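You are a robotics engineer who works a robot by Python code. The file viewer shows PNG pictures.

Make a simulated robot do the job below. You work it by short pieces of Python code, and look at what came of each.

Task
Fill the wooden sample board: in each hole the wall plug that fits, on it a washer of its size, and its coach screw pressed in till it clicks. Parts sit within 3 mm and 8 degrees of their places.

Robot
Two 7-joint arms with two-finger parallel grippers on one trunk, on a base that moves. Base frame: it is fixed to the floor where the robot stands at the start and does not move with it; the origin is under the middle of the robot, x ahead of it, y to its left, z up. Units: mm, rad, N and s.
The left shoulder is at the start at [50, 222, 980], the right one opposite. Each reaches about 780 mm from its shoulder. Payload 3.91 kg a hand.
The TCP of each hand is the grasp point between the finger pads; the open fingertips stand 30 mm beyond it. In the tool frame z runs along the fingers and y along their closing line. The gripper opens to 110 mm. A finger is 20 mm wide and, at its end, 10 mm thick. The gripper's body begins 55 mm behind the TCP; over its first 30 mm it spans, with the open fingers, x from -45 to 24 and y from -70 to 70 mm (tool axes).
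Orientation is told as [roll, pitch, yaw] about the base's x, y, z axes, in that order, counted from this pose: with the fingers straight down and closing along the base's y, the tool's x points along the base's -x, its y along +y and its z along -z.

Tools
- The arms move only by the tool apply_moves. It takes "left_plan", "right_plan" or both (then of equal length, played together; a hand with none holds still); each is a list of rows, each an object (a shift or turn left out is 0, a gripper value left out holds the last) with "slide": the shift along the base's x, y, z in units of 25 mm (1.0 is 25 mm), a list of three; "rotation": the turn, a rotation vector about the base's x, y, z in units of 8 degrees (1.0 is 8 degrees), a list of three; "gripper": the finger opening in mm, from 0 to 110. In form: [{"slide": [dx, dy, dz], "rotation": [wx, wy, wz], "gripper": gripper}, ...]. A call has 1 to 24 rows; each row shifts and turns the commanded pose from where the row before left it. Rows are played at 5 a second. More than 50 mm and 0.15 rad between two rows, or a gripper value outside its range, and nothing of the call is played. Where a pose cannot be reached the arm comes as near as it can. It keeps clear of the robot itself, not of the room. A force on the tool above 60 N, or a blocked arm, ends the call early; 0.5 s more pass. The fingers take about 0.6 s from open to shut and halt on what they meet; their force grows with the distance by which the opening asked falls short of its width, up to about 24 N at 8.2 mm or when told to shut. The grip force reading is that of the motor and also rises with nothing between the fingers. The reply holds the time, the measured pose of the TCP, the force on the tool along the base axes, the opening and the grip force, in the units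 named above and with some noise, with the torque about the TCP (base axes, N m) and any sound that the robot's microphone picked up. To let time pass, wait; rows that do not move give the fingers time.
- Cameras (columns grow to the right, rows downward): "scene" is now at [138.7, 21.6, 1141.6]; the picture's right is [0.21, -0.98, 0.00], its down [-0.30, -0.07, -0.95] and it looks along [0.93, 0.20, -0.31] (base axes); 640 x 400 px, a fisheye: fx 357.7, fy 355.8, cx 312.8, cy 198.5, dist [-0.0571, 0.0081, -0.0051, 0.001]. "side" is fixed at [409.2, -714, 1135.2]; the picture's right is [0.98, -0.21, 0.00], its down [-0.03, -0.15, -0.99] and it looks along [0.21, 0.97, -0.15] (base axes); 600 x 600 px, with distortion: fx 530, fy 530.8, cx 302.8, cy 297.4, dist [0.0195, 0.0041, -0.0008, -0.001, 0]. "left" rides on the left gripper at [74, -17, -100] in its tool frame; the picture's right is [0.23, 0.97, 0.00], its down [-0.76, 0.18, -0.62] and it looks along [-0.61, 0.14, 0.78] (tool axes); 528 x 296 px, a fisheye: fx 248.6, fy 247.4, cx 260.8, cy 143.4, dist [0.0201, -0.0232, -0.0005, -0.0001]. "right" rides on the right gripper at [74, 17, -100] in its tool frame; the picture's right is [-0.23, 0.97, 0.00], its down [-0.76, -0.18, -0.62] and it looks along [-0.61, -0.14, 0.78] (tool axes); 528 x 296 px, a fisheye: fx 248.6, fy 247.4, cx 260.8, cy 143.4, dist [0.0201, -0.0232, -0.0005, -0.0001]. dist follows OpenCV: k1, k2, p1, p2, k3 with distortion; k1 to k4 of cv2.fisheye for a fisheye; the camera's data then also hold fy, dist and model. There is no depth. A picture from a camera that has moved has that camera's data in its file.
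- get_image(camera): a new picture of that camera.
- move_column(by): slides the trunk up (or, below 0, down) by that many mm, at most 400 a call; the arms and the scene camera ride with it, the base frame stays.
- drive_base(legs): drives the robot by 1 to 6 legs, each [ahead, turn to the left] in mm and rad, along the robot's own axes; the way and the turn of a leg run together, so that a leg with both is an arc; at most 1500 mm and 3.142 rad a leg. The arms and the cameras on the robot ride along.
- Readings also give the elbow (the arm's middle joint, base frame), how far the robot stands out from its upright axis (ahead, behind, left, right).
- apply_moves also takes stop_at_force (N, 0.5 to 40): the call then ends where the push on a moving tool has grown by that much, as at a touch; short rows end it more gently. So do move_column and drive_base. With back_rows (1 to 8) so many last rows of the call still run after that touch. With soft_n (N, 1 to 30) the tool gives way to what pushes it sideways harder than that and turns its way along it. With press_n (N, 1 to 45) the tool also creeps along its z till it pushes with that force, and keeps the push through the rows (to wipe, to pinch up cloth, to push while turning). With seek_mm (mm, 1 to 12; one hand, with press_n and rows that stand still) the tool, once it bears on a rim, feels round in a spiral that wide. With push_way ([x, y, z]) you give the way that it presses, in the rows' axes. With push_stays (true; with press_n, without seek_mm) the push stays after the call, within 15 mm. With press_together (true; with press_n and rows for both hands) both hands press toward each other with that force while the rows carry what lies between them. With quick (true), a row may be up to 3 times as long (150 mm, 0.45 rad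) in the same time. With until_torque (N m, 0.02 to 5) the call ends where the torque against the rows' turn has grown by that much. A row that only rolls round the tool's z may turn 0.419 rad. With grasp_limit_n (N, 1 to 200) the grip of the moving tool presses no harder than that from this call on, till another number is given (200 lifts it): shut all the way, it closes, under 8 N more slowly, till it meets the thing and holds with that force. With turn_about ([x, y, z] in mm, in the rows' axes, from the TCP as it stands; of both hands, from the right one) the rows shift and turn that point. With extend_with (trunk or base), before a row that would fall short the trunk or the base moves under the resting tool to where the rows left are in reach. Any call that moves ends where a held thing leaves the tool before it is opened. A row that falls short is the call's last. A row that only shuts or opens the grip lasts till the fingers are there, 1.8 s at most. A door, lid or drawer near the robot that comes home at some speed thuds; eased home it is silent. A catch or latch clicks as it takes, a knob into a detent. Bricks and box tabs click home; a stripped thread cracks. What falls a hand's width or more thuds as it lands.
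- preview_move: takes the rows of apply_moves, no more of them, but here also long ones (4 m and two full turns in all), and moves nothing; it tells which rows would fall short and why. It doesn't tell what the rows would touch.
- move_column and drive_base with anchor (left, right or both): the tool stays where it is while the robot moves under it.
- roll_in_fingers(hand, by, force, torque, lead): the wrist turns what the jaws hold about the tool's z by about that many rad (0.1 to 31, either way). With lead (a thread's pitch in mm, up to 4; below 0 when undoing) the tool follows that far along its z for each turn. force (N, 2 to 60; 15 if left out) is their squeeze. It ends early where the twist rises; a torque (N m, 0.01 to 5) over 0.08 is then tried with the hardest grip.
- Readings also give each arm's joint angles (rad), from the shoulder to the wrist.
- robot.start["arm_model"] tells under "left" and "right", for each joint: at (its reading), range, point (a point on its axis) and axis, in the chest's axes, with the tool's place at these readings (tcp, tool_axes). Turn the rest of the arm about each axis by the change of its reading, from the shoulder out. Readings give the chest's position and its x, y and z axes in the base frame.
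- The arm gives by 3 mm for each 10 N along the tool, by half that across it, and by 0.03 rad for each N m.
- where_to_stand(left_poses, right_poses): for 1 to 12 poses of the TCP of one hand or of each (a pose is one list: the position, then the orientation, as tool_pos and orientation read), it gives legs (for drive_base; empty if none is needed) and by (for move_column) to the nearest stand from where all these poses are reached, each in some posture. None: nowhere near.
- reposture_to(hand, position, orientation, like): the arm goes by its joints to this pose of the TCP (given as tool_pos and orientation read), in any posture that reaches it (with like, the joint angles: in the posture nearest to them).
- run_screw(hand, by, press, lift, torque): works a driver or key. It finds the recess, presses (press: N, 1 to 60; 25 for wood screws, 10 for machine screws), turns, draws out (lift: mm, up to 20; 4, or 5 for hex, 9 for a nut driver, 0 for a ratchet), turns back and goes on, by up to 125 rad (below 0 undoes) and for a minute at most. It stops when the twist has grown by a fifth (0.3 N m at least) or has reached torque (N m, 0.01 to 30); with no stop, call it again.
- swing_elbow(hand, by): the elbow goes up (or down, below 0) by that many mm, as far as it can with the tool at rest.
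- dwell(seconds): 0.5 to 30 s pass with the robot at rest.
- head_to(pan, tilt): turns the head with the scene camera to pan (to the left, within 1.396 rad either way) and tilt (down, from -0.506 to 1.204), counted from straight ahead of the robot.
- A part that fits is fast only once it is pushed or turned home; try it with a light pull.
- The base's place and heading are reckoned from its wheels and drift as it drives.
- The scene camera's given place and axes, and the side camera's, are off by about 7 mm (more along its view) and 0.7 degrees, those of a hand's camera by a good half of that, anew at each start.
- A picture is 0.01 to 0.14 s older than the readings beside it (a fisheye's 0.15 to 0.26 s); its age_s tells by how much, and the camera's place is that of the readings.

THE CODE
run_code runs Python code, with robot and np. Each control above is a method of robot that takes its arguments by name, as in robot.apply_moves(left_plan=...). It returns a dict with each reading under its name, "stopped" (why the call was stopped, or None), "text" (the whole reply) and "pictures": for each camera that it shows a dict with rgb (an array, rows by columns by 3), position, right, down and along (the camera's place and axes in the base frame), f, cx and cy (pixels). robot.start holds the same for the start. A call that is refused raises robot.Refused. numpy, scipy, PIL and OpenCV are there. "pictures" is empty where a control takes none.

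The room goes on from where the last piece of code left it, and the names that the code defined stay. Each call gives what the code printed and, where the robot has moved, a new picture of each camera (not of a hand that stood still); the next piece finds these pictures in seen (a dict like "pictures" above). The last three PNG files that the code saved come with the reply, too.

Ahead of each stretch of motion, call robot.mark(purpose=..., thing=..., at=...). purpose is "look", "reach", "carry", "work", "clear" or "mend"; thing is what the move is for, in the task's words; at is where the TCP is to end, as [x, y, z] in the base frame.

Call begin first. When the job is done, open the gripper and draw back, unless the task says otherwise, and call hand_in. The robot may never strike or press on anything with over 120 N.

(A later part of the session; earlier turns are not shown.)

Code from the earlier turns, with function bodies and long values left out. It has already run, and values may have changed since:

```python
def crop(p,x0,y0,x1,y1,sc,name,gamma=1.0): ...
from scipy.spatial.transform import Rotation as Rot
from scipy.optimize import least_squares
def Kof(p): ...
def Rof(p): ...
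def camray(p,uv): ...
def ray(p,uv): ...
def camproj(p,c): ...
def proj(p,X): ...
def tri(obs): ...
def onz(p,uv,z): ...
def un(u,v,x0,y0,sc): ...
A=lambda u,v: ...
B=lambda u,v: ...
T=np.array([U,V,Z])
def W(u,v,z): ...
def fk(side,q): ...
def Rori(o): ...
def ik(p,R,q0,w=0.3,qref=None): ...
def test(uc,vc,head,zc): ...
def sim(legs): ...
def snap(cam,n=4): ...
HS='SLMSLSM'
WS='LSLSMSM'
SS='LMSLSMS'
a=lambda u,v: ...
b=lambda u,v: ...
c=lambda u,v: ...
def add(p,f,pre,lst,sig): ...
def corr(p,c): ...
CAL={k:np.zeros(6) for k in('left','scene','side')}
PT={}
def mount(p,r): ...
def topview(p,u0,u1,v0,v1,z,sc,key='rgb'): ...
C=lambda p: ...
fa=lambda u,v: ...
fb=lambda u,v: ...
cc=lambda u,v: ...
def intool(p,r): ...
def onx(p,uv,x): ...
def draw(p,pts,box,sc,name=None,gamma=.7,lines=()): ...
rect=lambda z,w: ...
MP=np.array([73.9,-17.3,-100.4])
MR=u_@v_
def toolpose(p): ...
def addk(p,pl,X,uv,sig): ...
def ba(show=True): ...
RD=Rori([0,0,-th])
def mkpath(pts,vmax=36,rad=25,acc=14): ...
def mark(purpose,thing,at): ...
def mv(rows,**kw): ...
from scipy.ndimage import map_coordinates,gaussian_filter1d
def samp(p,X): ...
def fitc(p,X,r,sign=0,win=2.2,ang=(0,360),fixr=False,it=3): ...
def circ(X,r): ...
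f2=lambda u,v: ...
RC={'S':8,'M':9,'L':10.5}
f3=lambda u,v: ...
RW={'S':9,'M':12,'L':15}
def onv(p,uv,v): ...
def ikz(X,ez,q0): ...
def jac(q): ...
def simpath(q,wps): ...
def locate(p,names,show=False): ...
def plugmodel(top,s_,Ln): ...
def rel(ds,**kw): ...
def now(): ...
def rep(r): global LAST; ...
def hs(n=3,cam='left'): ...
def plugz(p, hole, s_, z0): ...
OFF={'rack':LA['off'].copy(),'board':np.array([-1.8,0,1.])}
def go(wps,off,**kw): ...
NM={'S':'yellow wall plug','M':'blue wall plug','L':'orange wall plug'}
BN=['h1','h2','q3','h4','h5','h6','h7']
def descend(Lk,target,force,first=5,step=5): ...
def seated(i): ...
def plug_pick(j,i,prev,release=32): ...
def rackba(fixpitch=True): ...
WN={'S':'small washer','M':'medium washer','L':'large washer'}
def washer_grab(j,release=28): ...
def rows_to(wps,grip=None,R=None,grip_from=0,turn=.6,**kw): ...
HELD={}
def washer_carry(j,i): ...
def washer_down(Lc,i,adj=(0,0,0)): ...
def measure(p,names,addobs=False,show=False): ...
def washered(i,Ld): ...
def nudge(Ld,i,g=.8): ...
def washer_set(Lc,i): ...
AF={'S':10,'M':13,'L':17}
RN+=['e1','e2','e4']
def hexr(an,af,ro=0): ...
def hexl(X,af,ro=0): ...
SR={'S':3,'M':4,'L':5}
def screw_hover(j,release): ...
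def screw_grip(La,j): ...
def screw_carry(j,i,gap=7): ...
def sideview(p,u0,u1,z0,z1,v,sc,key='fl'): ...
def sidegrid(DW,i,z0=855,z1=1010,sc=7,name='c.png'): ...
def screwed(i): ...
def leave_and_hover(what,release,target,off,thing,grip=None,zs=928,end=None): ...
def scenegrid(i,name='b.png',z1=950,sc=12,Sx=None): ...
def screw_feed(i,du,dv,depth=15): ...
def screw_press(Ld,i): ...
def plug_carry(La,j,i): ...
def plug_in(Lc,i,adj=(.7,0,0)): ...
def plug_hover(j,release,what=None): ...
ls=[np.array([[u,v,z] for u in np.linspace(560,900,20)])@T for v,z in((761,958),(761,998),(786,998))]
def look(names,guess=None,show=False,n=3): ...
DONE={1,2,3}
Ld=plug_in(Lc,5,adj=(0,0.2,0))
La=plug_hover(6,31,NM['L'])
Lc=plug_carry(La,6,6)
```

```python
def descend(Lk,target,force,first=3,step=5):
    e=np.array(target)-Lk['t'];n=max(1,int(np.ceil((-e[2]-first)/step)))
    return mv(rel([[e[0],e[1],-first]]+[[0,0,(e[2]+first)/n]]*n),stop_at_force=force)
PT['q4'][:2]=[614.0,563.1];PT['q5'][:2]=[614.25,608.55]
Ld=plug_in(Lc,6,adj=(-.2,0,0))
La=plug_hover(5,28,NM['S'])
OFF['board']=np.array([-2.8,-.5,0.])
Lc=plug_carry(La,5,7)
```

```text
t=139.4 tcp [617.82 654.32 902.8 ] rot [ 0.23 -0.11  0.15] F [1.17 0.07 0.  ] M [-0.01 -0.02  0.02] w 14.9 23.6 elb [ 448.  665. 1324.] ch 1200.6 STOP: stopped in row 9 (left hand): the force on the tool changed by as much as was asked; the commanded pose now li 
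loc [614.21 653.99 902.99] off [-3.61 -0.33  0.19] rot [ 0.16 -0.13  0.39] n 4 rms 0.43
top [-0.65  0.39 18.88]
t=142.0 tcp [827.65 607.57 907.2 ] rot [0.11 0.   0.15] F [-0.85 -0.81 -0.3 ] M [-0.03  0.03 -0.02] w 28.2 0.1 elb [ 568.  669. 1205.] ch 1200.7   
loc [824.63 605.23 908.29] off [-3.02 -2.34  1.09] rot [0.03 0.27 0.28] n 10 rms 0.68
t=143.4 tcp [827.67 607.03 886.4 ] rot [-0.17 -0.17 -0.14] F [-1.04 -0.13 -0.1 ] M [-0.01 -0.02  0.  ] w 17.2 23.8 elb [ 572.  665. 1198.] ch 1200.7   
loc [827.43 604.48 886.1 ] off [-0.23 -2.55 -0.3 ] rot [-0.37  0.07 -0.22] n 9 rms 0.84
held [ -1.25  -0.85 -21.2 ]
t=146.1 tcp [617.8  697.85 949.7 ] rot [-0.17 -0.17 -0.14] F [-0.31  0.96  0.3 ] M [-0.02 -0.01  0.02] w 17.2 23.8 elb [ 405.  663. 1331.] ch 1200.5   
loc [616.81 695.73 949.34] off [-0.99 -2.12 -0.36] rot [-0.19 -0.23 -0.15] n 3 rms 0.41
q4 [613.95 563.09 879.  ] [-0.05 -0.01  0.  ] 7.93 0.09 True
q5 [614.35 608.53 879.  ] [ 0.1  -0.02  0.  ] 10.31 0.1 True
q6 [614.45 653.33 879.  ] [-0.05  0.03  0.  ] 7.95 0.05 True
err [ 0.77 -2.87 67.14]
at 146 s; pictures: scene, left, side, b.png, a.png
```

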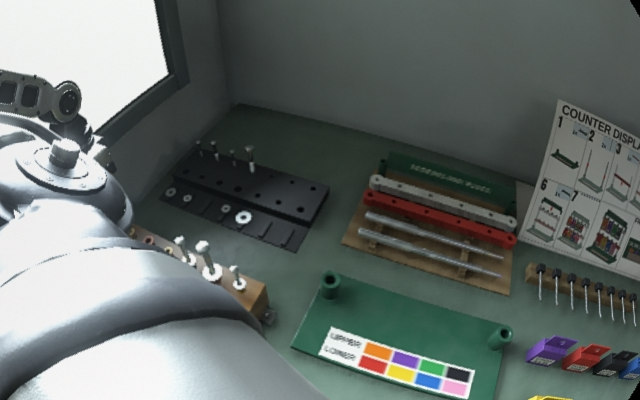

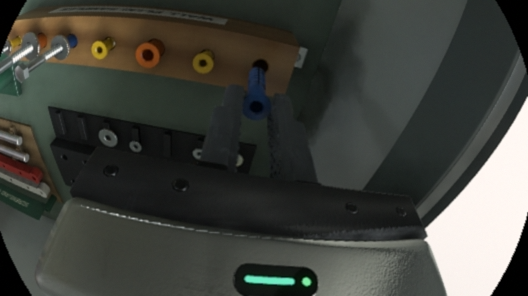

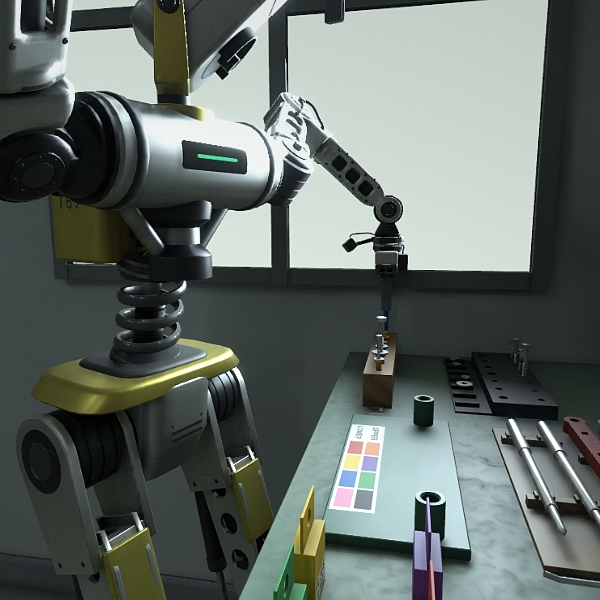

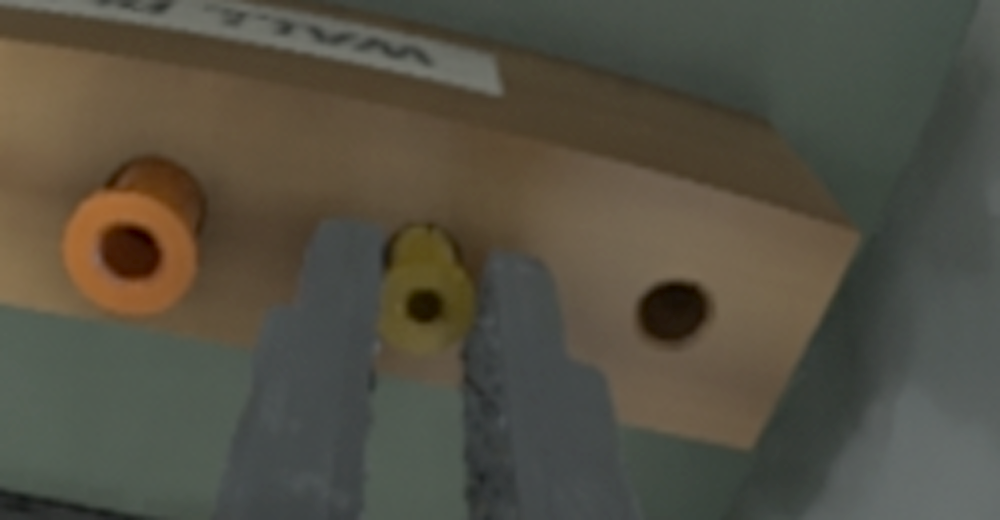

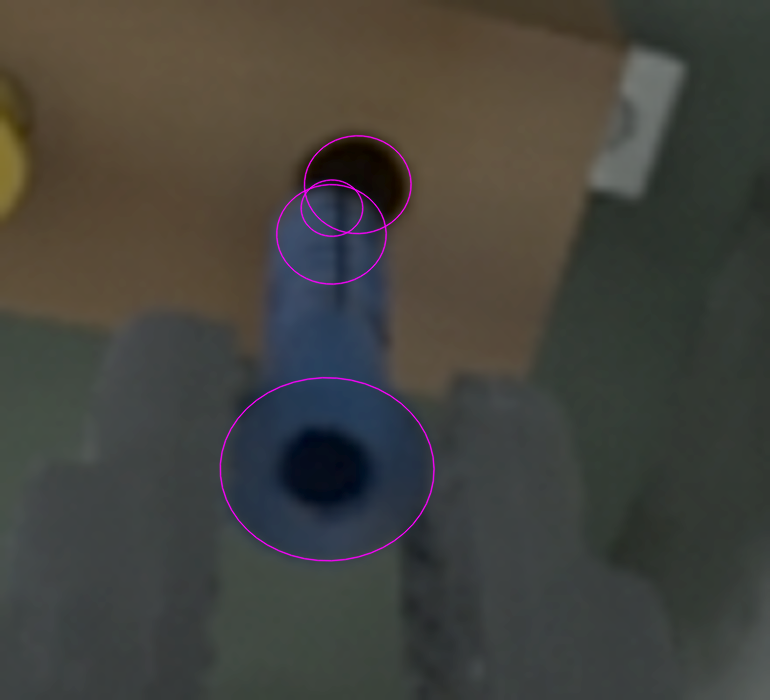

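```python
PT['h7'][1]-=.4
Ld=plug_in(Lc,7,adj=(0.3,0,0))
def locate(p,names,show=False):
    p.pop('loc',None)
    base=C(p);base['position']=base['position']+p.get('guess',np.zeros(3))@T;p['loc']=base;o=None
    for it in range(2):
        m=measure(p,names)
        if len(m)<1: print('no landmarks');break
        X=np.array([PT[n] for n in m])@T;uv=np.array(list(m.values()));Rc=Rof(base)
        f=lambda c:np.r_[((proj(corr(base,c),X)-uv)/.2).ravel(),(Rc@c[:3])/[2,2,1],c[3:]/.004]
        o=least_squares(f,np.zeros(6),x_scale='jac',loss='soft_l1',f_scale=1.5);p['loc']=corr(base,o.x)
    pc=p['loc'];c=CAL['left'];Rn=Rof(pc)@Rot.from_rotvec(c[3:]).as_matrix().T;Rt=Rn@MR.T
    t=pc['position']-Rn@c[:3]-Rt@MP;t0,_=toolpose(p)
    p['t']=T@t;p['Rt']=Rt;p['off']=T@(t-t0);p['n']=len(m)
    print('loc',p['t'],'off',p['off'],'rot',np.degrees(T@Rot.from_matrix(Rt@RD.T).as_rotvec()),list(m),'rms',round(np.sqrt(np.mean(o.fun**2)),2) if o else None)
    if show: measure(p,names,False,True)
    return p
def washer_grab(j,release=28,what=None):
    z_=WS[j-1];w=PT[f'w{j}'];op=2*RW[z_]+11
    leave_and_hover(what,release,w+[0,0,48],OFF['rack'],WN[z_],end=w+[0,0,24.5],grip=op if abs(op-(release or 0))>=3 else None,zs=925)
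    La=look(RN,OFF['rack']);assert La['n']>=2;OFF['rack']=La['off'].copy()
    o=fitc(La['loc'],w,RW[z_],-1);print('washer',o[0]-w,o[1:]);assert np.linalg.norm(o[0]-w)<1.5
    r=mv(go([w+[0,0.2,34],w+[0,0.2,24.8]],La['off'],acc=10,rad=5,turn=False)+[{'gripper':0}]);RN.remove(f'w{j}')
    assert not r['stopped'] and abs(r['left_grip_width']-2*RW[z_]+.8)<1.8
def washer_carry(j,i):
    z_=WS[j-1];assert z_==HS[i-1];w=PT[f'w{j}'];q=PT[f'q{i}']
    Lb=look(RN,OFF['rack']);d=Lb['t'][2]-w[2]
    o=fitc(Lb['loc'],Lb['t']-[0,0,d],RW[z_],0);HELD['c']=o[0]-Lb['t'];print('in hand',HELD['c'],o[1:],w-Lb['t']);HELD['c'][1]=-.3
    t0,_=now();hz=d+3+8
    mark('carry',WN[z_],q+[0,0,d+3])
    r=mv(rows_to([t0+[0,0,45],np.r_[t0[0]-45,t0[1],q[2]+hz+12],q+[50,0,hz+12]-OFF['board'],q+[0,0,hz]-OFF['board']],rad=28,acc=11))
    Lc=look([n for n in BN if n[1]!=str(i)],OFF['board'],True);OFF['board']=.5*(OFF['board']+Lc['off'])
    print('err',Lc['t']+HELD['c']-q)
    draw(Lc['loc'],[],(200,45,340,145),7,'a.png',lines=[circ(Lc['t']+HELD['c'],RW[z_]),circ(q,RC[z_])])
    return Lc
def washer_set(Lc,i):
    q=PT[f'q{i}'];nm=[n for n in BN if n[1]!=str(i)]
    e=q+[0,0,3+3.5]-HELD['c']-Lc['t']
    if np.hypot(*e[:2])>.9 and e[2]<-1:
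        mv(rel([e*[.7,.7,.5],e*[.3,.3,.5]]));Lc=look(nm,OFF['board']);print('mid err',Lc['t']+HELD['c']-q)
    e=q+[0,0,3-2]-HELD['c']-Lc['t'];n=max(1,int(np.ceil((-e[2]-1)/2)))
    mv(rel([[e[0]*.7,e[1]*.7,-1]]+[[0,0,(e[2]+1)/n]]*n),stop_at_force=2.5)
    Ld=look(nm,OFF['board']);print('err',Ld['t']+HELD['c']-q)
    draw(Ld['loc'],[],(200,55,340,145),7,'b.png',lines=[circ(q+[0,0,3],RW[HS[i-1]])]);return Ld
OFF['rack']=np.array([-1.,-2.6,.3]);OFF['board']=np.array([-2.5,-1.3,0])
washer_grab(7,29,NM['M'])
Lc=washer_carry(7,7)
```

```text
t=149.2 tcp [618.48 701.31 899.6 ] rot [-0.06 -0.4  -0.19] F [3.26 1.53 2.3 ] M [ 0.02 -0.07 -0.01] w 17.2 24.3 elb [ 431.  674. 1310.] ch 1200.4 STOP: stopped in row 12 (left hand): the force on the tool changed by as much as was asked; the commanded pose now l 
loc [615.36 698.39 900.58] off [-3.11 -2.92  0.98] rot [-0.14 -0.37 -0.15] n 3 rms 0.6
top [-0.67  0.19 18.38]
t=151.9 tcp [769.2  695.97 866.5 ] rot [0.17 0.4  0.26] F [0.48 0.65 0.3 ] M [-0.04  0.01  0.01] w 35.6 0.1 elb [ 536.  679. 1226.] ch 1200.5   
loc [769.33 692.9  865.84] off [ 0.13 -3.07 -0.66] rot [0.02 0.51 0.29] ['w3', 'w4', 'w6', 'w7', 'e2', 'e4', 'e3', 'e7', 'e5'] rms 0.83
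washer [ 0.06 -0.22  0.  ] (np.float64(11.918902738162494), np.float64(0.09447062568184883))
t=153.3 tcp [769.36 699.85 841.7 ] rot [0.17 0.4  0.26] F [-0.54 -0.02 -0.2 ] M [-0.01  0.03 -0.01] w 23.1 24.0 elb [ 551.  674. 1215.] ch 1200.5   
loc [770.33 695.62 841.82] off [ 0.97 -4.23  0.12] rot [-0.07  0.35  0.21] ['w3', 'w4', 'w6', 'e4', 'e3'] rms 0.46
in hand [ -0.85  -0.41 -24.88] (np.float64(11.794793313834584), np.float64(0.15133051870894487)) [ -0.9   -0.36 -24.88]
t=155.5 tcp [616.98 699.24 914.6 ] rot [-0.17 -0.06 -0.25] F [-0.01 -0.22  0.2 ] M [ 0.01  0.02 -0.02] w 23.1 24.0 elb [ 427.  671. 1319.] ch 1200.8   
loc [615.74 696.39 913.93] off [-1.24 -2.85 -0.67] rot [-0.28 -0.07  0.09] ['q4', 'q5', 'q6'] rms 0.77
q4 [613.8  563.05 879.  ] [-0.2  -0.05  0.  ] 7.88 0.07 True
q5 [614.4  608.58 879.  ] [0.15 0.03 0.  ] 10.28 0.05 True
q6 [614.5  653.31 879.  ] [-0.    0.01  0.  ] 7.94 0.1 True
err [ 0.11 -1.81 10.05]
at 156 s; pictures: scene, left, side, b.png, a.png
```

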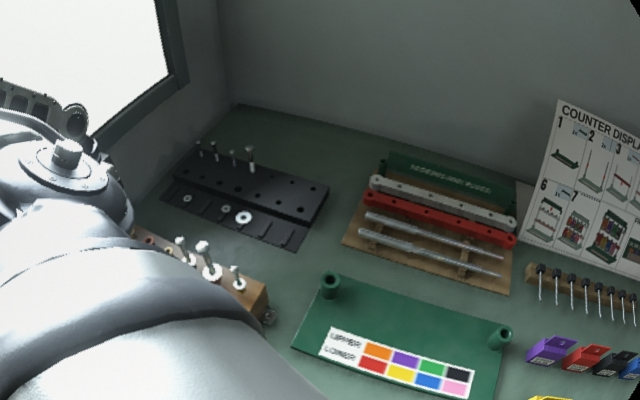

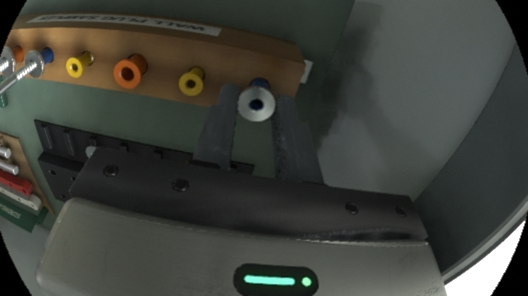

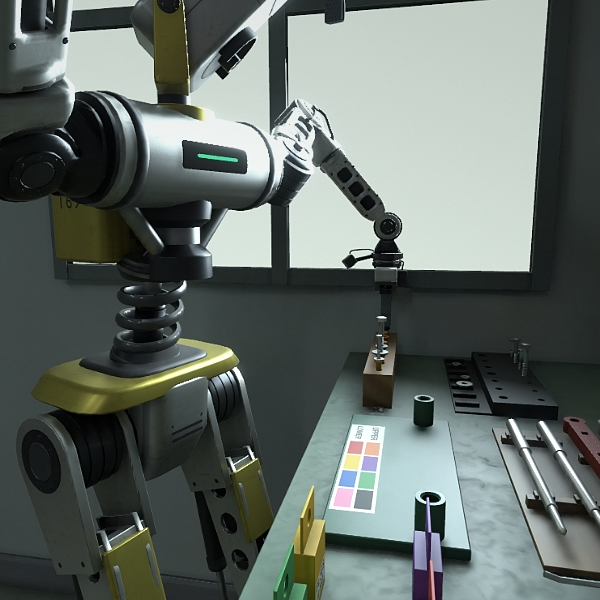

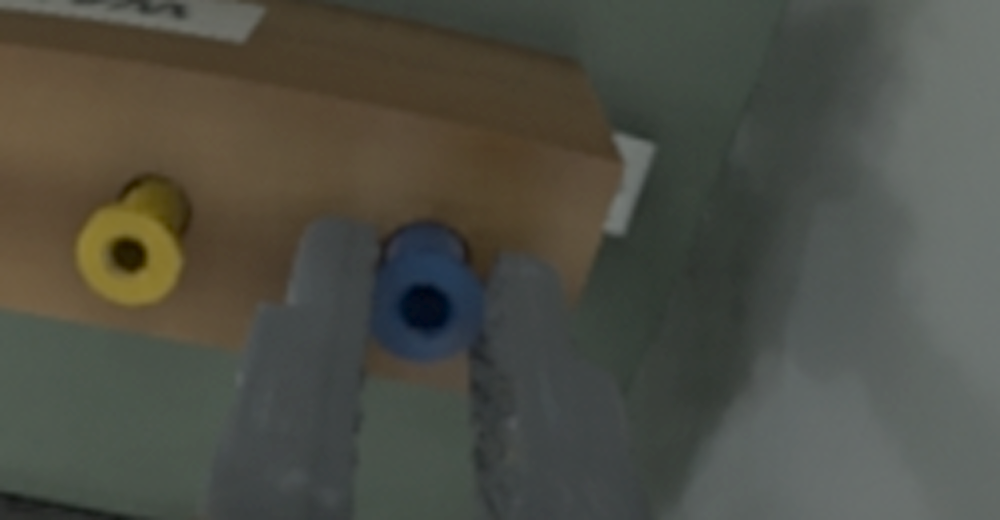

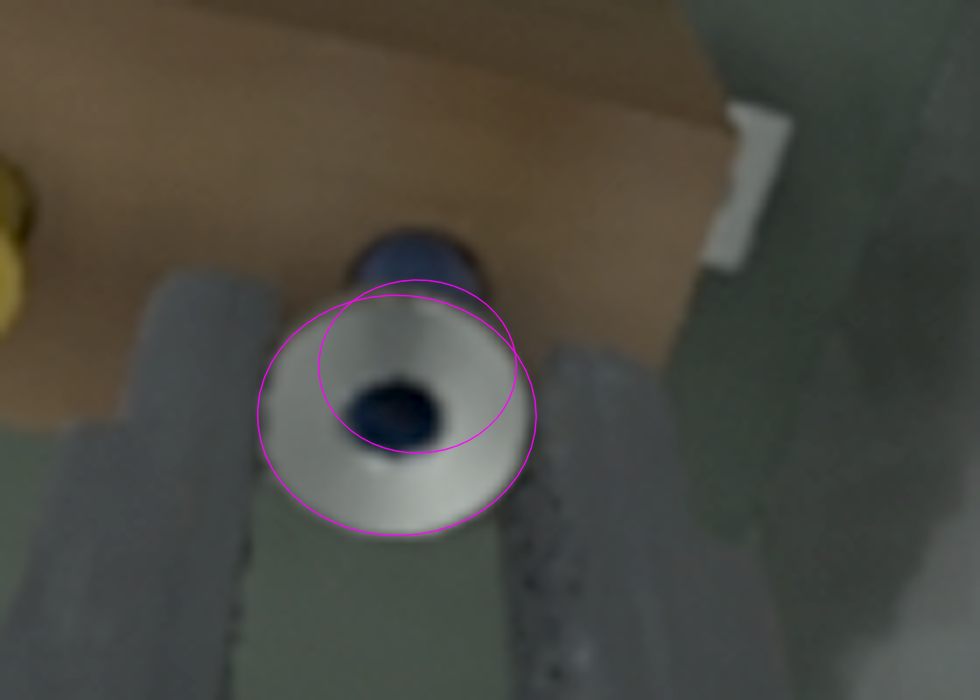

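```python
PT['q4'][0]=613.85;PT['q5'][0]=614.35
Ld=washer_set(Lc,7)
```

```text
t=156.2 tcp [618.35 698.85 910.7 ] rot [-0.29 -0.06 -0.25] F [-0.03  0.31 -1.  ] M [-0.01  0.02  0.  ] w 23.1 23.7 elb [ 430.  668. 1317.] ch 1200.8   
loc [614.51 697.5  911.97] off [-3.84 -1.36  1.27] rot [-0.35 -0.07 -0.39] ['q4', 'q5', 'q6'] rms 0.65
mid err [-1.13 -0.7   8.09]
t=157.7 tcp [618.33 701.14 906.8 ] rot [-0.17 -0.06 -0.25] F [0.17 0.62 0.9 ] M [-0.02 -0.05  0.  ] w 23.1 24.2 elb [ 426.  669. 1314.] ch 1200.7 STOP: stopped in row 5 (left hand): the force on the tool changed by as much as was asked; the commanded pose now li 
loc [615.09 698.58 906.93] off [-3.24 -2.56  0.13] rot [-0.24 -0.05 -0.3 ] ['q4', 'q5', 'q6'] rms 0.3
err [-0.54  0.38  3.05]
at 158 s; pictures: scene, left, side, b.png
```

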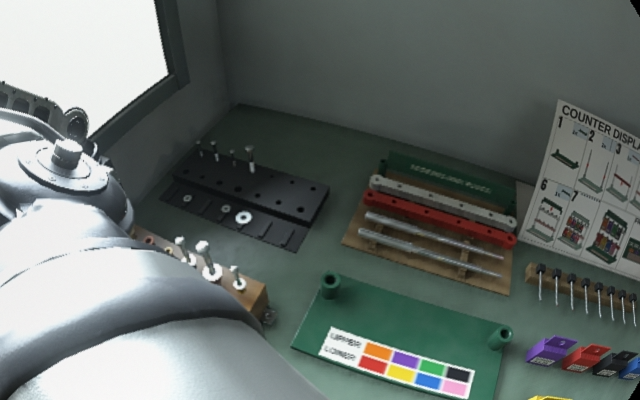

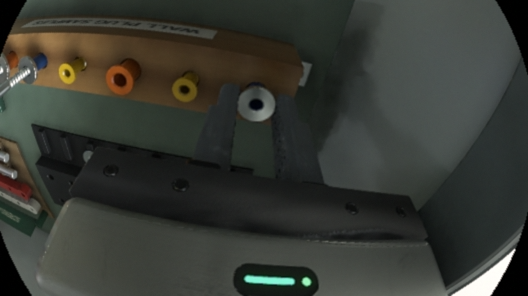

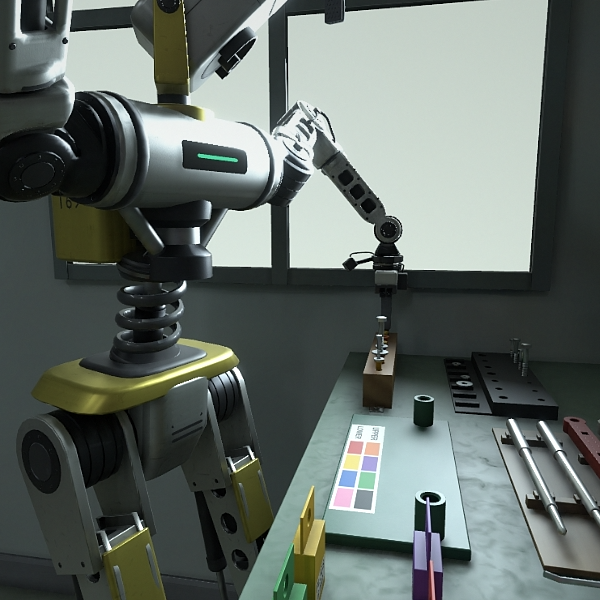

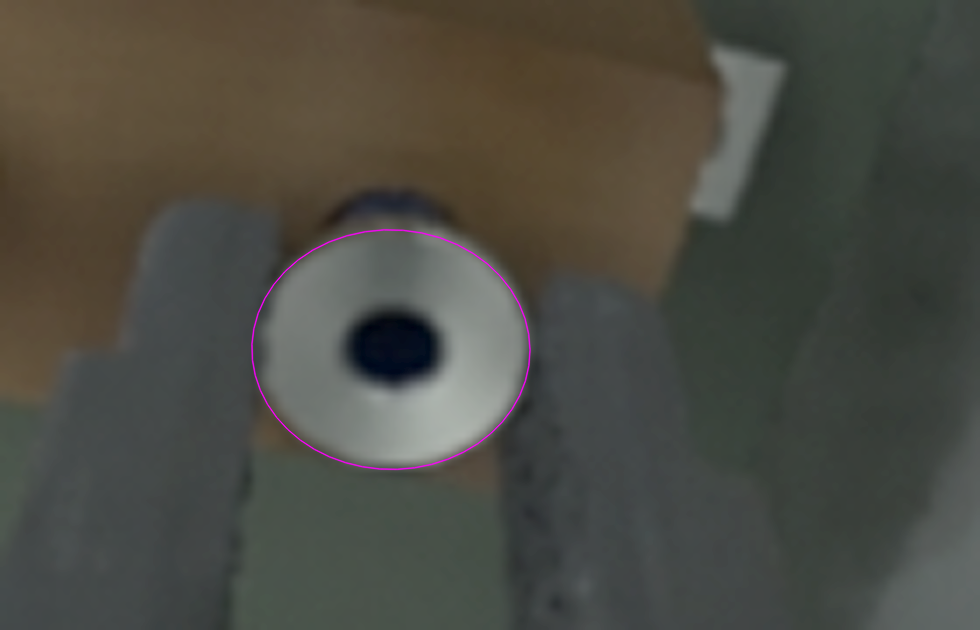

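```python
washered(7,Ld)
washer_grab(6,31,WN['M'])
Lc=washer_carry(6,6)
if Lc['n']>=3 and 7<(Lc['t']+HELD['c']-PT['q6'])[2]<15: Ld=washer_set(Lc,6)
```

```text
t=160.3 tcp [770.57 651.83 865.1 ] rot [-0.17  0.06 -0.25] F [ 0.22 -0.01 -0.1 ] M [-0.02  0.01 -0.05] w 30.9 0.0 elb [ 542.  677. 1227.] ch 1200.8   
loc [770.17 649.49 866.13] off [-0.4  -2.34  1.03] rot [-0.26  0.13 -0.26] ['w3', 'w4', 'w6', 'e1', 'e2', 'e4', 'e3', 'e6'] rms 0.81
washer [ 0.06 -0.16  0.  ] (np.float64(9.00247554491157), np.float64(0.05484638865562097))
t=161.7 tcp [768.99 653.21 841.1 ] rot [-0.06 -0.    0.26] F [-0.57  0.3  -0.2 ] M [-0.02 -0.04  0.02] w 16.7 23.4 elb [ 550.  673. 1219.] ch 1200.8   
loc [769.59 649.97 841.92] off [ 0.6  -3.24  0.82] rot [-0.13  0.05  0.35] ['w3', 'w4', 'e1', 'e2', 'e3'] rms 0.94
in hand [  0.82  -0.34 -25.16] (np.float64(8.880829124639675), np.float64(0.14783714359224742)) [  0.46  -0.29 -25.16]
t=163.9 tcp [615.19 655.36 915.  ] rot [-0.11 -0.17 -0.19] F [ 0.5  -0.65  0.2 ] M [ 0.02 -0.01  0.01] w 16.7 23.8 elb [ 435.  666. 1332.] ch 1201.0   
loc [613.82 653.53 915.68] off [-1.36 -1.83  0.68] rot [-0.01 -0.23  0.08] ['x3', 'q4', 'q5', 'x7'] rms 0.56
x3 [612.82 518.78 882.  ] [-0.08 -0.12  0.  ] 11.63 0.25 True
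q4 [613.95 563.13 879.  ] [0.1  0.03 0.  ] 7.91 0.06 True
q5 [614.31 608.63 879.  ] [-0.04  0.08  0.  ] 10.36 0.06 True
x7 [614.26 698.22 882.  ] [ 0.02 -0.06  0.  ] 11.86 0.07 True
err [ 0.14 -0.07 11.51]
t=165.7 tcp [616.94 655.58 908.1 ] rot [-0.11 -0.17 -0.19] F [ 0.29 -0.42 -0.3 ] M [-0.04  0.01  0.02] w 16.7 24.1 elb [ 438.  664. 1323.] ch 1200.9 STOP: stopped in row 6 (left hand): the force on the tool changed by as much as was asked; the commanded pose now li 
loc [613.38 653.19 908.15] off [-3.56 -2.39  0.05] rot [-0.13 -0.12 -0.01] ['x3', 'q4', 'q5', 'x7'] rms 0.38
err [-0.3  -0.41  3.98]
at 166 s; pictures: scene, left, side, a.png, b.png
```

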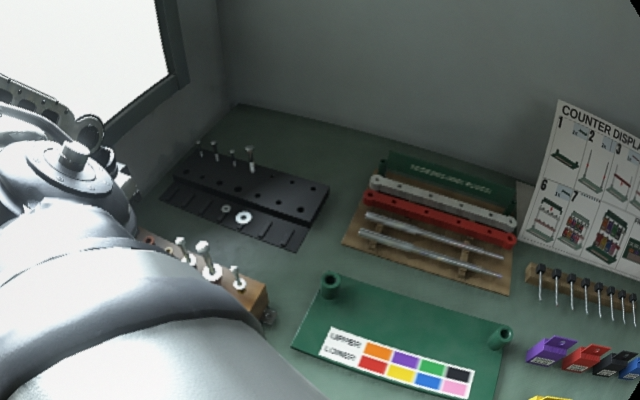

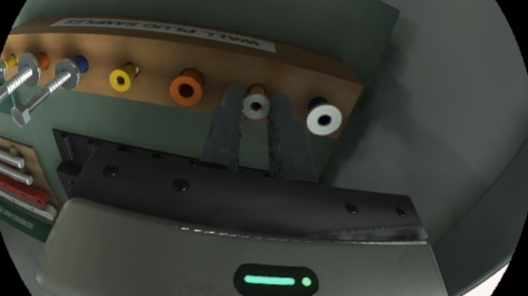

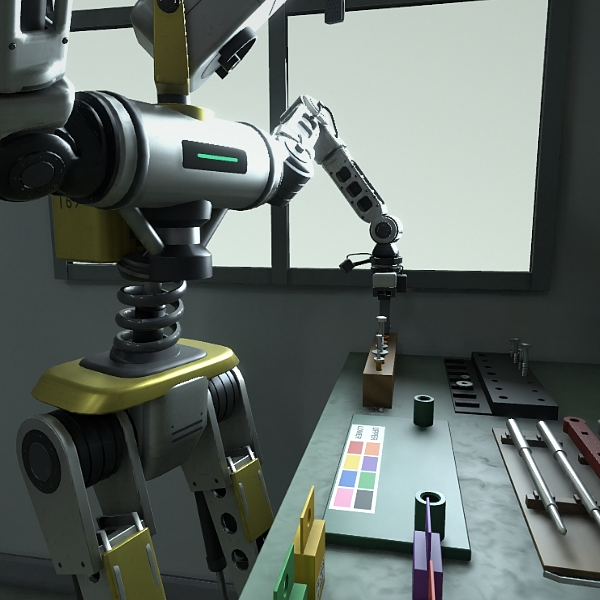

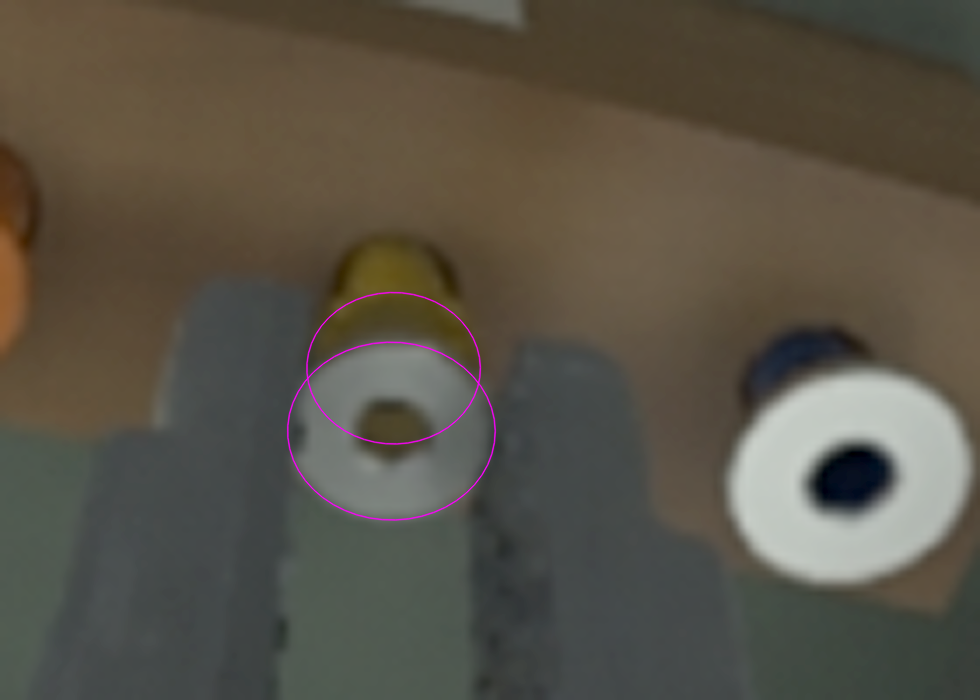

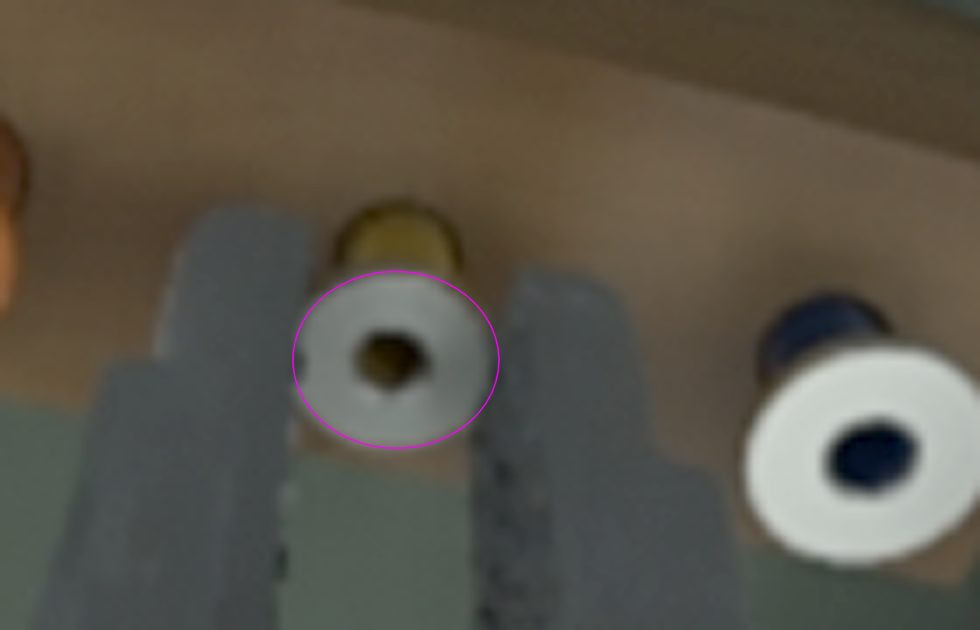

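```python
washered(6,Ld)
OFF['rack']=np.array([0.,-1.5,.5])
washer_grab(3,26,WN['S'])
OFF['board']=np.array([-2.,-.5,.3])
Lc=washer_carry(3,5)
if Lc['n']>=3 and 7<(Lc['t']+HELD['c']-PT['q5'])[2]<15: Ld=washer_set(Lc,5)
```

```text
t=168.8 tcp [771.67 517.34 865.6 ] rot [-0.11 -0.11 -0.19] F [-0.06  0.63  0.7 ] M [ 0.    0.   -0.04] w 41.0 0.0 elb [ 568.  666. 1197.] ch 1201.0   
loc [773.09 516.71 863.06] off [ 1.42 -0.63 -2.54] rot [ 0.04  0.11 -0.09] ['w3', 'w4', 'e1', 'e3', 'e7', 'e6', 'e5'] rms 1.3
washer [-0.07  0.01  0.  ] (np.float64(14.825721072488536), np.float64(0.088725977011479))
t=170.3 tcp [771.59 516.54 841.9 ] rot [-0.   -0.11 -0.19] F [-0.3  -0.57 -0.4 ] M [ 0.01  0.02 -0.01] w 28.9 24.4 elb [ 574.  664. 1186.] ch 1201.0   
loc [771.83 516.63 842.26] off [0.24 0.1  0.36] rot [ 0.08 -0.19 -0.34] ['w4', 'e1'] rms 0.96
in hand [  0.4   -0.4  -25.79] (np.float64(14.759768950784109), np.float64(0.12723121695298722)) [  0.92  -0.47 -25.79]
t=172.9 tcp [617.82 608.83 916.5 ] rot [-0.    0.17  0.15] F [ 0.09  0.04 -0.7 ] M [0.   0.02 0.  ] w 28.9 24.3 elb [ 452.  661. 1333.] ch 1201.1   
loc [614.99 610.5  916.65] off [-2.83  1.68  0.15] rot [-0.45  0.19  0.29] ['x2', 'x3', 'q4', 'x6', 'x7'] rms 1.49
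x2 [612.42 473.56 882.  ] [-0.28  0.26  0.  ] 14.85 0.24 True
x3 [613.04 518.47 882.  ] [ 0.14 -0.43  0.  ] 11.82 0.28 True
q4 [614.04 563.25 879.  ] [0.19 0.15 0.  ] 7.94 0.09 True
x6 [614.03 652.41 882.  ] [-0.17 -0.48  0.  ] 8.96 0.08 True
x7 [614.28 698.62 882.  ] [0.03 0.34 0.  ] 11.78 0.07 True
err [ 1.05  1.65 11.87]
t=173.8 tcp [615.68 607.24 910.  ] rot [-0.    0.17  0.15] F [ 0.49 -0.11 -0.3 ] M [0.02 0.01 0.  ] w 28.9 23.6 elb [ 451.  667. 1335.] ch 1201.1   
loc [612.71 607.7  910.84] off [-2.97  0.46  0.84] rot [-0.23  0.15  0.35] ['x3', 'q4', 'x6', 'x7'] rms 1.42
mid err [-1.24 -1.15  6.06]
t=175.0 tcp [617.46 608.67 906.8 ] rot [-0.    0.17  0.15] F [ 0.2  -0.46  0.4 ] M [-0.01 -0.03  0.02] w 28.9 23.7 elb [ 457.  667. 1330.] ch 1201.0 STOP: stopped in row 4 (left hand): the force on the tool changed by as much as was asked; the commanded pose now li 
loc [614.02 609.25 907.82] off [-3.44  0.58  1.02] rot [-0.28  0.16  0.29] ['x3', 'q4', 'x6', 'x7'] rms 1.43
err [0.07 0.4  3.04]
at 175 s; pictures: scene, left, side, a.png, b.png
```

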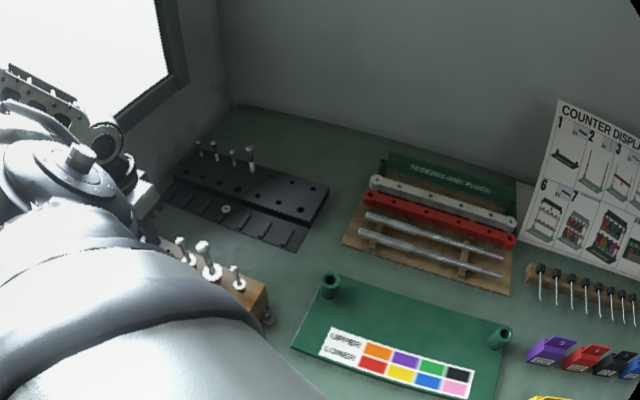

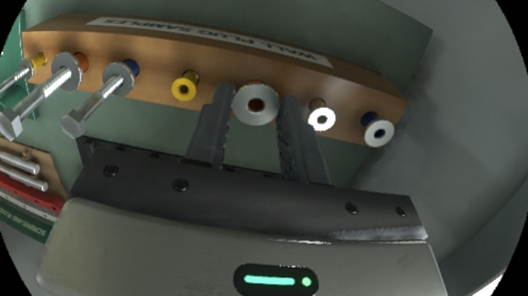

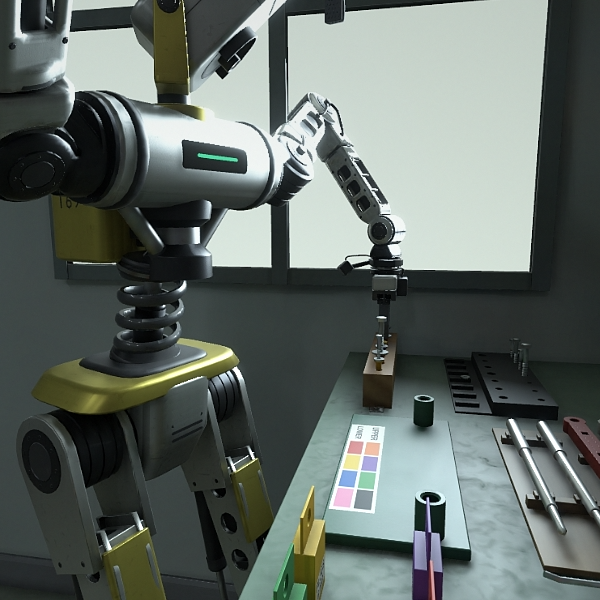

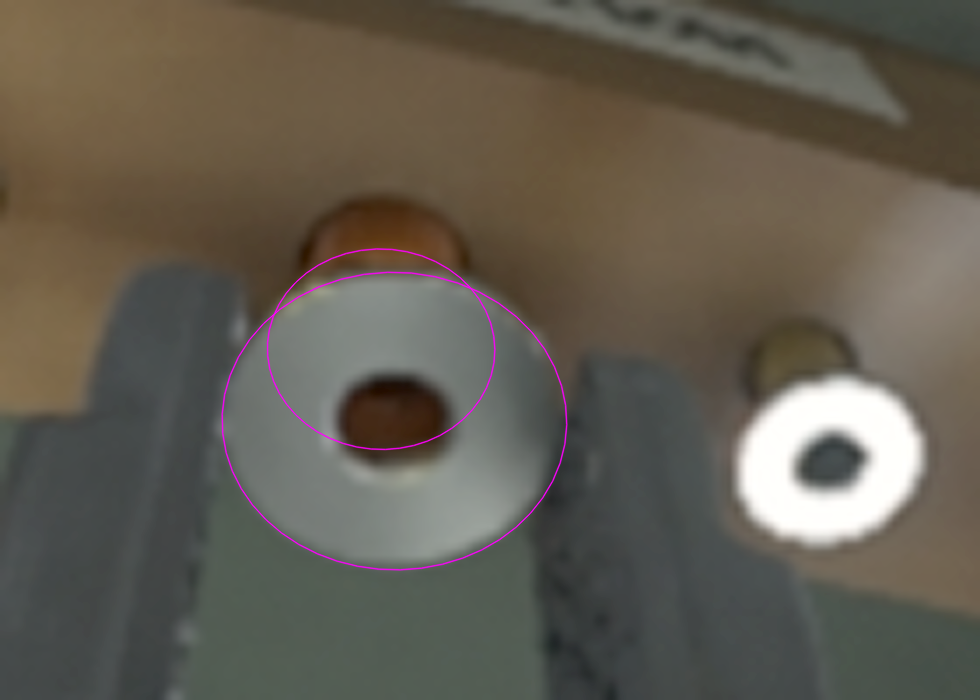

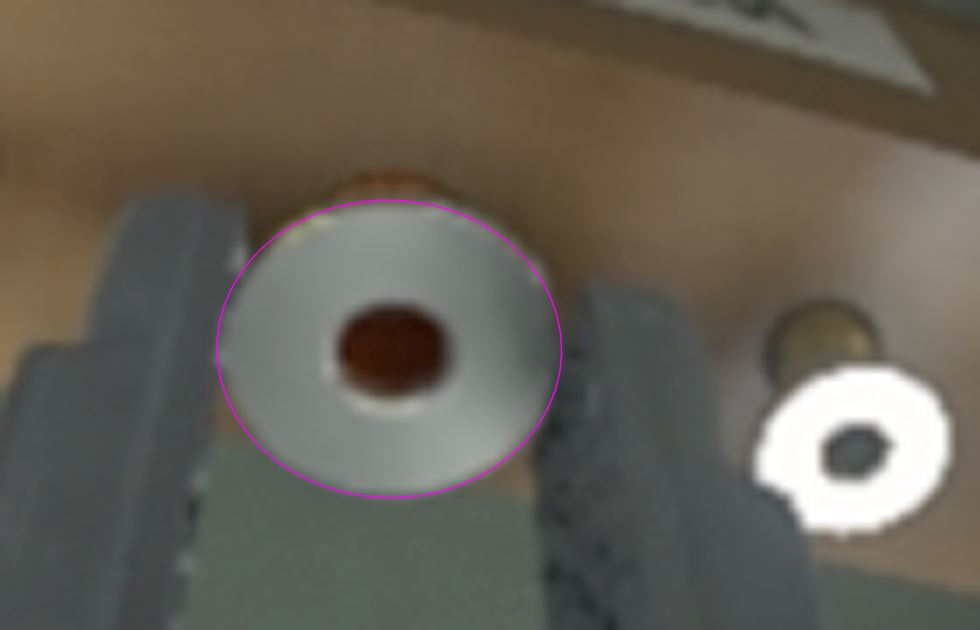

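```python
washered(5,Ld);PT['x6'][:2]=[614.05,652.4]
OFF['rack']=np.array([.4,-1.2,0.])
washer_grab(4,37,WN['L'])
OFF['board']=np.array([-2.3,1.,.2])
Lc=washer_carry(4,4)
if Lc['n']>=3 and 7<(Lc['t']+HELD['c']-PT['q4'])[2]<15: Ld=washer_set(Lc,4)
```

```text
t=178.1 tcp [777.5  560.47 865.8 ] rot [-0.11  0.29  0.15] F [-0.05 -0.13  0.8 ] M [ 0.01 -0.04  0.02] w 28.9 0.2 elb [ 561.  671. 1210.] ch 1201.1   
loc [777.65 559.53 865.8 ] off [ 0.14 -0.95  0.  ] rot [-0.27  0.32  0.18] ['w4', 'e1', 'e2', 'e4', 'e3', 'e7', 'e6'] rms 0.6
washer [-0.06 -0.07  0.  ] (np.float64(8.982246399185335), np.float64(0.05275851422518851))
t=179.8 tcp [777.94 560.23 840.7 ] rot [ 0.06 -0.17  0.15] F [ 0.39 -0.15 -0.8 ] M [0.03 0.03 0.04] w 16.8 24.3 elb [ 569.  669. 1199.] ch 1201.1   
loc [778.48 558.91 840.92] off [ 0.54 -1.31  0.22] rot [ 0.03 -0.2   0.19] ['e1', 'e2', 'e4', 'e3', 'e6'] rms 0.7
in hand [  0.82  -0.36 -24.56] (np.float64(8.73879404553738), np.float64(0.21952047514490847)) [  0.08   0.39 -24.56]
t=182.1 tcp [616.06 562.12 915.5 ] rot [-0.    0.17  0.15] F [-0.54  0.74  0.6 ] M [-0.01  0.01 -0.02] w 16.8 23.7 elb [ 468.  665. 1329.] ch 1202.4   
loc [615.4  562.72 914.51] off [-0.67  0.6  -0.99] rot [-0.18  0.18  0.32] ['x1', 'x2', 'x3', 'x5', 'x6', 'x7'] rms 1.81
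x1 [613.1  427.25 882.  ] [ 0.3  -0.55  0.  ] 8.42 0.15 True
x2 [612.28 474.28 882.  ] [-0.42  0.98  0.  ] 14.7 0.21 True
x3 [612.88 518.91 882.  ] [-0.02  0.01  0.  ] 11.79 0.17 True
x5 [614.45 608.85 882.  ] [ 0.03 -0.1   0.  ] 14.86 0.08 True
x6 [614.08 652.34 882.  ] [ 0.03 -0.06  0.  ] 8.93 0.08 True
x7 [614.28 698.56 882.  ] [0.03 0.28 0.  ] 11.75 0.08 True
err [ 2.37 -0.68 10.96]
t=182.8 tcp [613.46 562.84 909.4 ] rot [-0.    0.17  0.15] F [-0.85 -0.05 -0.8 ] M [-0.01 -0.02  0.  ] w 16.8 23.9 elb [ 471.  666. 1330.] ch 1202.4   
loc [611.8  563.26 911.45] off [-1.66  0.42  2.05] rot [-0.38  0.07  0.36] ['x1', 'x2', 'x3', 'x5', 'x6', 'x7'] rms 1.04
mid err [-1.23 -0.14  7.9 ]
t=184.2 tcp [615.09 563.33 906.4 ] rot [-0.    0.29  0.15] F [ 0.35 -0.06  1.1 ] M [-0.02 -0.02 -0.01] w 16.8 23.8 elb [ 473.  666. 1324.] ch 1202.4 STOP: stopped in row 4 (left hand): the force on the tool changed by as much as was asked; the commanded pose now li 
loc [612.09 564.19 906.47] off [-3.01  0.85  0.07] rot [-0.13  0.29  0.39] ['x1', 'x2', 'x3', 'x5', 'x6', 'x7'] rms 1.96
err [-0.94  0.79  2.91]
at 184 s; pictures: scene, left, side, a.png, b.png
```

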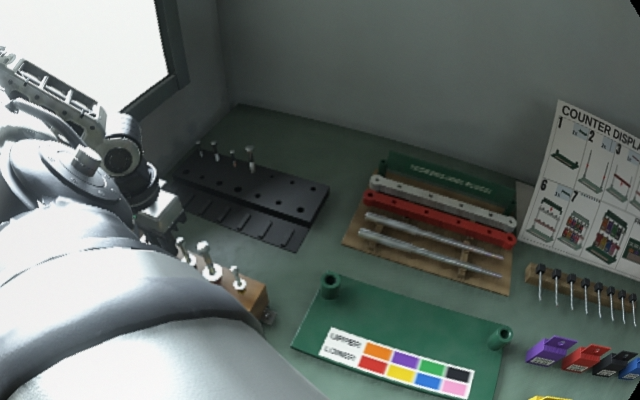

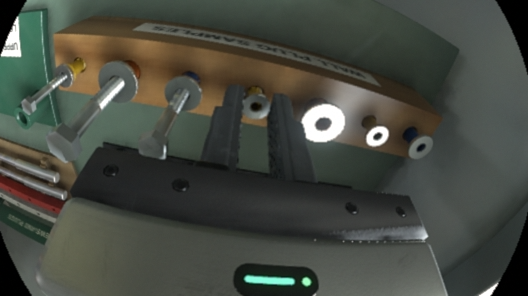

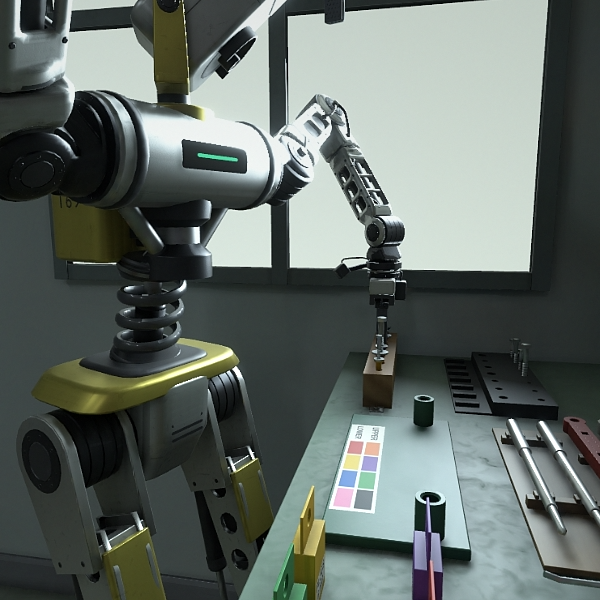

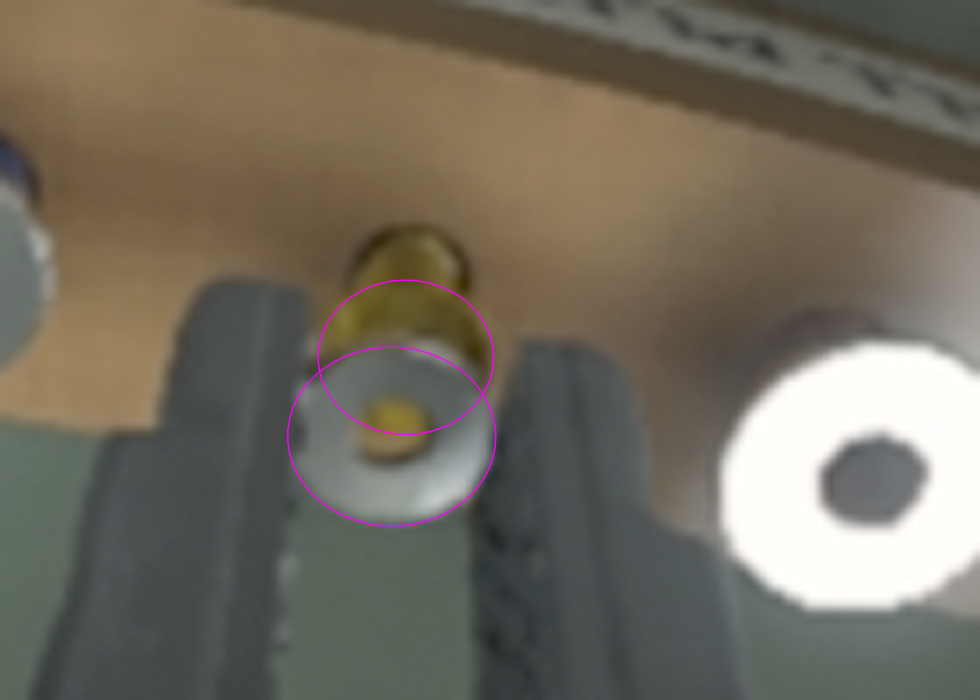

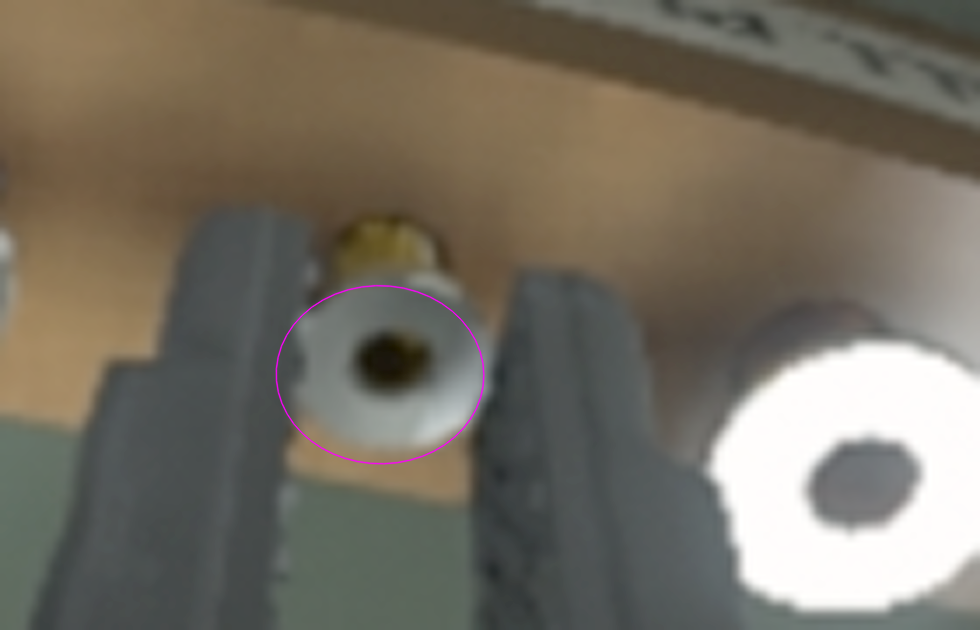

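```python
washered(4,Ld)
def fithex(p,X,af,win=2.5):
    X=np.array(X,float);an=np.radians(np.arange(3,360,6.));D=np.c_[np.cos(an),np.sin(an),0*an]
    for k in range(3):
        ds=np.arange(-win,win,.05);rs=hexr(an,af)[:,None]+ds
        im,m=samp(p,X+D[:,None]*rs[:,:,None]);g=gaussian_filter1d(im,4,axis=1,order=1,mode='nearest');sc=-(g[...,0]+g[...,2])
        E=(X+D*rs[np.arange(len(an)),sc.argmax(1)][:,None])[:,:2]
        o=least_squares(lambda x:np.linalg.norm(E-x[:2],axis=1)-hexr(np.arctan2(E[:,1]-x[1],E[:,0]-x[0]),x[2]),[X[0],X[1],af],loss='cauchy',f_scale=.2)
        X[:2]=o.x[:2];win=max(1.2,win*.7)
    return X,o.x[2]/2,np.median(abs(o.fun))
_measure=measure
def measure(p,names,addobs=False,show=False):
    out=_measure(p,[n for n in names if n[0] not in 'sf'],False,show);pc=p.get('loc') or C(p)
    for n in names:
        if n[0] not in 'sf': continue
        z_=SS[int(n[1])-1];X=PT[n];uv=proj(pc,X@T)[0]
        if not(5<uv[0]<520 and 1<uv[1]<150+(uv[0]-100)*.15): continue
        if n[0]=='s': r0=AF[z_]/2;o=fithex(pc,X,AF[z_])
        else: r0=SR[z_]+.4;o=fitc(pc,X,r0,1,2.5)
        if o is None: continue
        good=abs(o[1]-r0)<.6 and o[2]<.25
        if show: print(n,o[0],o[0]-X,round(o[1],2),round(o[2],2),good)
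        if good: out[n]=proj(pc,o[0]@T)[0]
    return out
for j in range(1,8): PT[f'f{j}']=np.r_[PT[f's{j}'][:2],824.3+.22*(j-1)]
RN+=['s4','s5','s6','s7','f1','f2','f3']
OFF['rack']=np.array([-2.,-2.,.3])
La=screw_hover(5,26)
```

```text
t=187.0 tcp [886.4  604.95 905.8 ] rot [ 0.06  0.23 -0.31] F [-0.18 -0.84 -0.7 ] M [ 0.04 -0.02  0.05] w 26.2 0.1 elb [ 605.  640. 1150.] ch 1202.4   
loc [884.71 601.71 905.98] off [-1.7  -3.25  0.18] rot [-0.21  0.2  -0.15] ['e7', 'e6', 'e5', 's4', 's5', 's6', 's7', 'f1', 'f2', 'f3'] rms 0.51
e7 [827.04 693.31 825.62] [ 0.08 -0.09  0.  ] 8.08 0.09 True
e6 [826.58 648.33 825.4 ] [-0.02 -0.07  0.  ] 5.6 0.03 True
e5 [826.24 603.32 825.18] [-0.   -0.08  0.  ] 6.92 0.05 True
s4 [884.67 557.74 885.5 ] [ 0.08 -0.06  0.  ] 8.46 0.06 True
s5 [884.81 602.78 863.9 ] [-0.11 -0.02  0.  ] 5.04 0.08 True
s6 [885.32 647.96 874.7 ] [0.07 0.16 0.  ] 6.49 0.08 True
s7 [885.6  692.86 863.9 ] [0.02 0.06 0.  ] 4.98 0.05 True
f1 [883.51 422.72 824.3 ] [-0.09 -0.08  0.  ] 5.12 0.13 True
f2 [883.95 467.91 824.52] [0.02 0.11 0.  ] 4.16 0.03 True
f3 [884.19 512.95 824.74] [-0.07  0.15  0.  ] 3.22 0.08 True
at 187 s; pictures: scene, left, side, a.png
```

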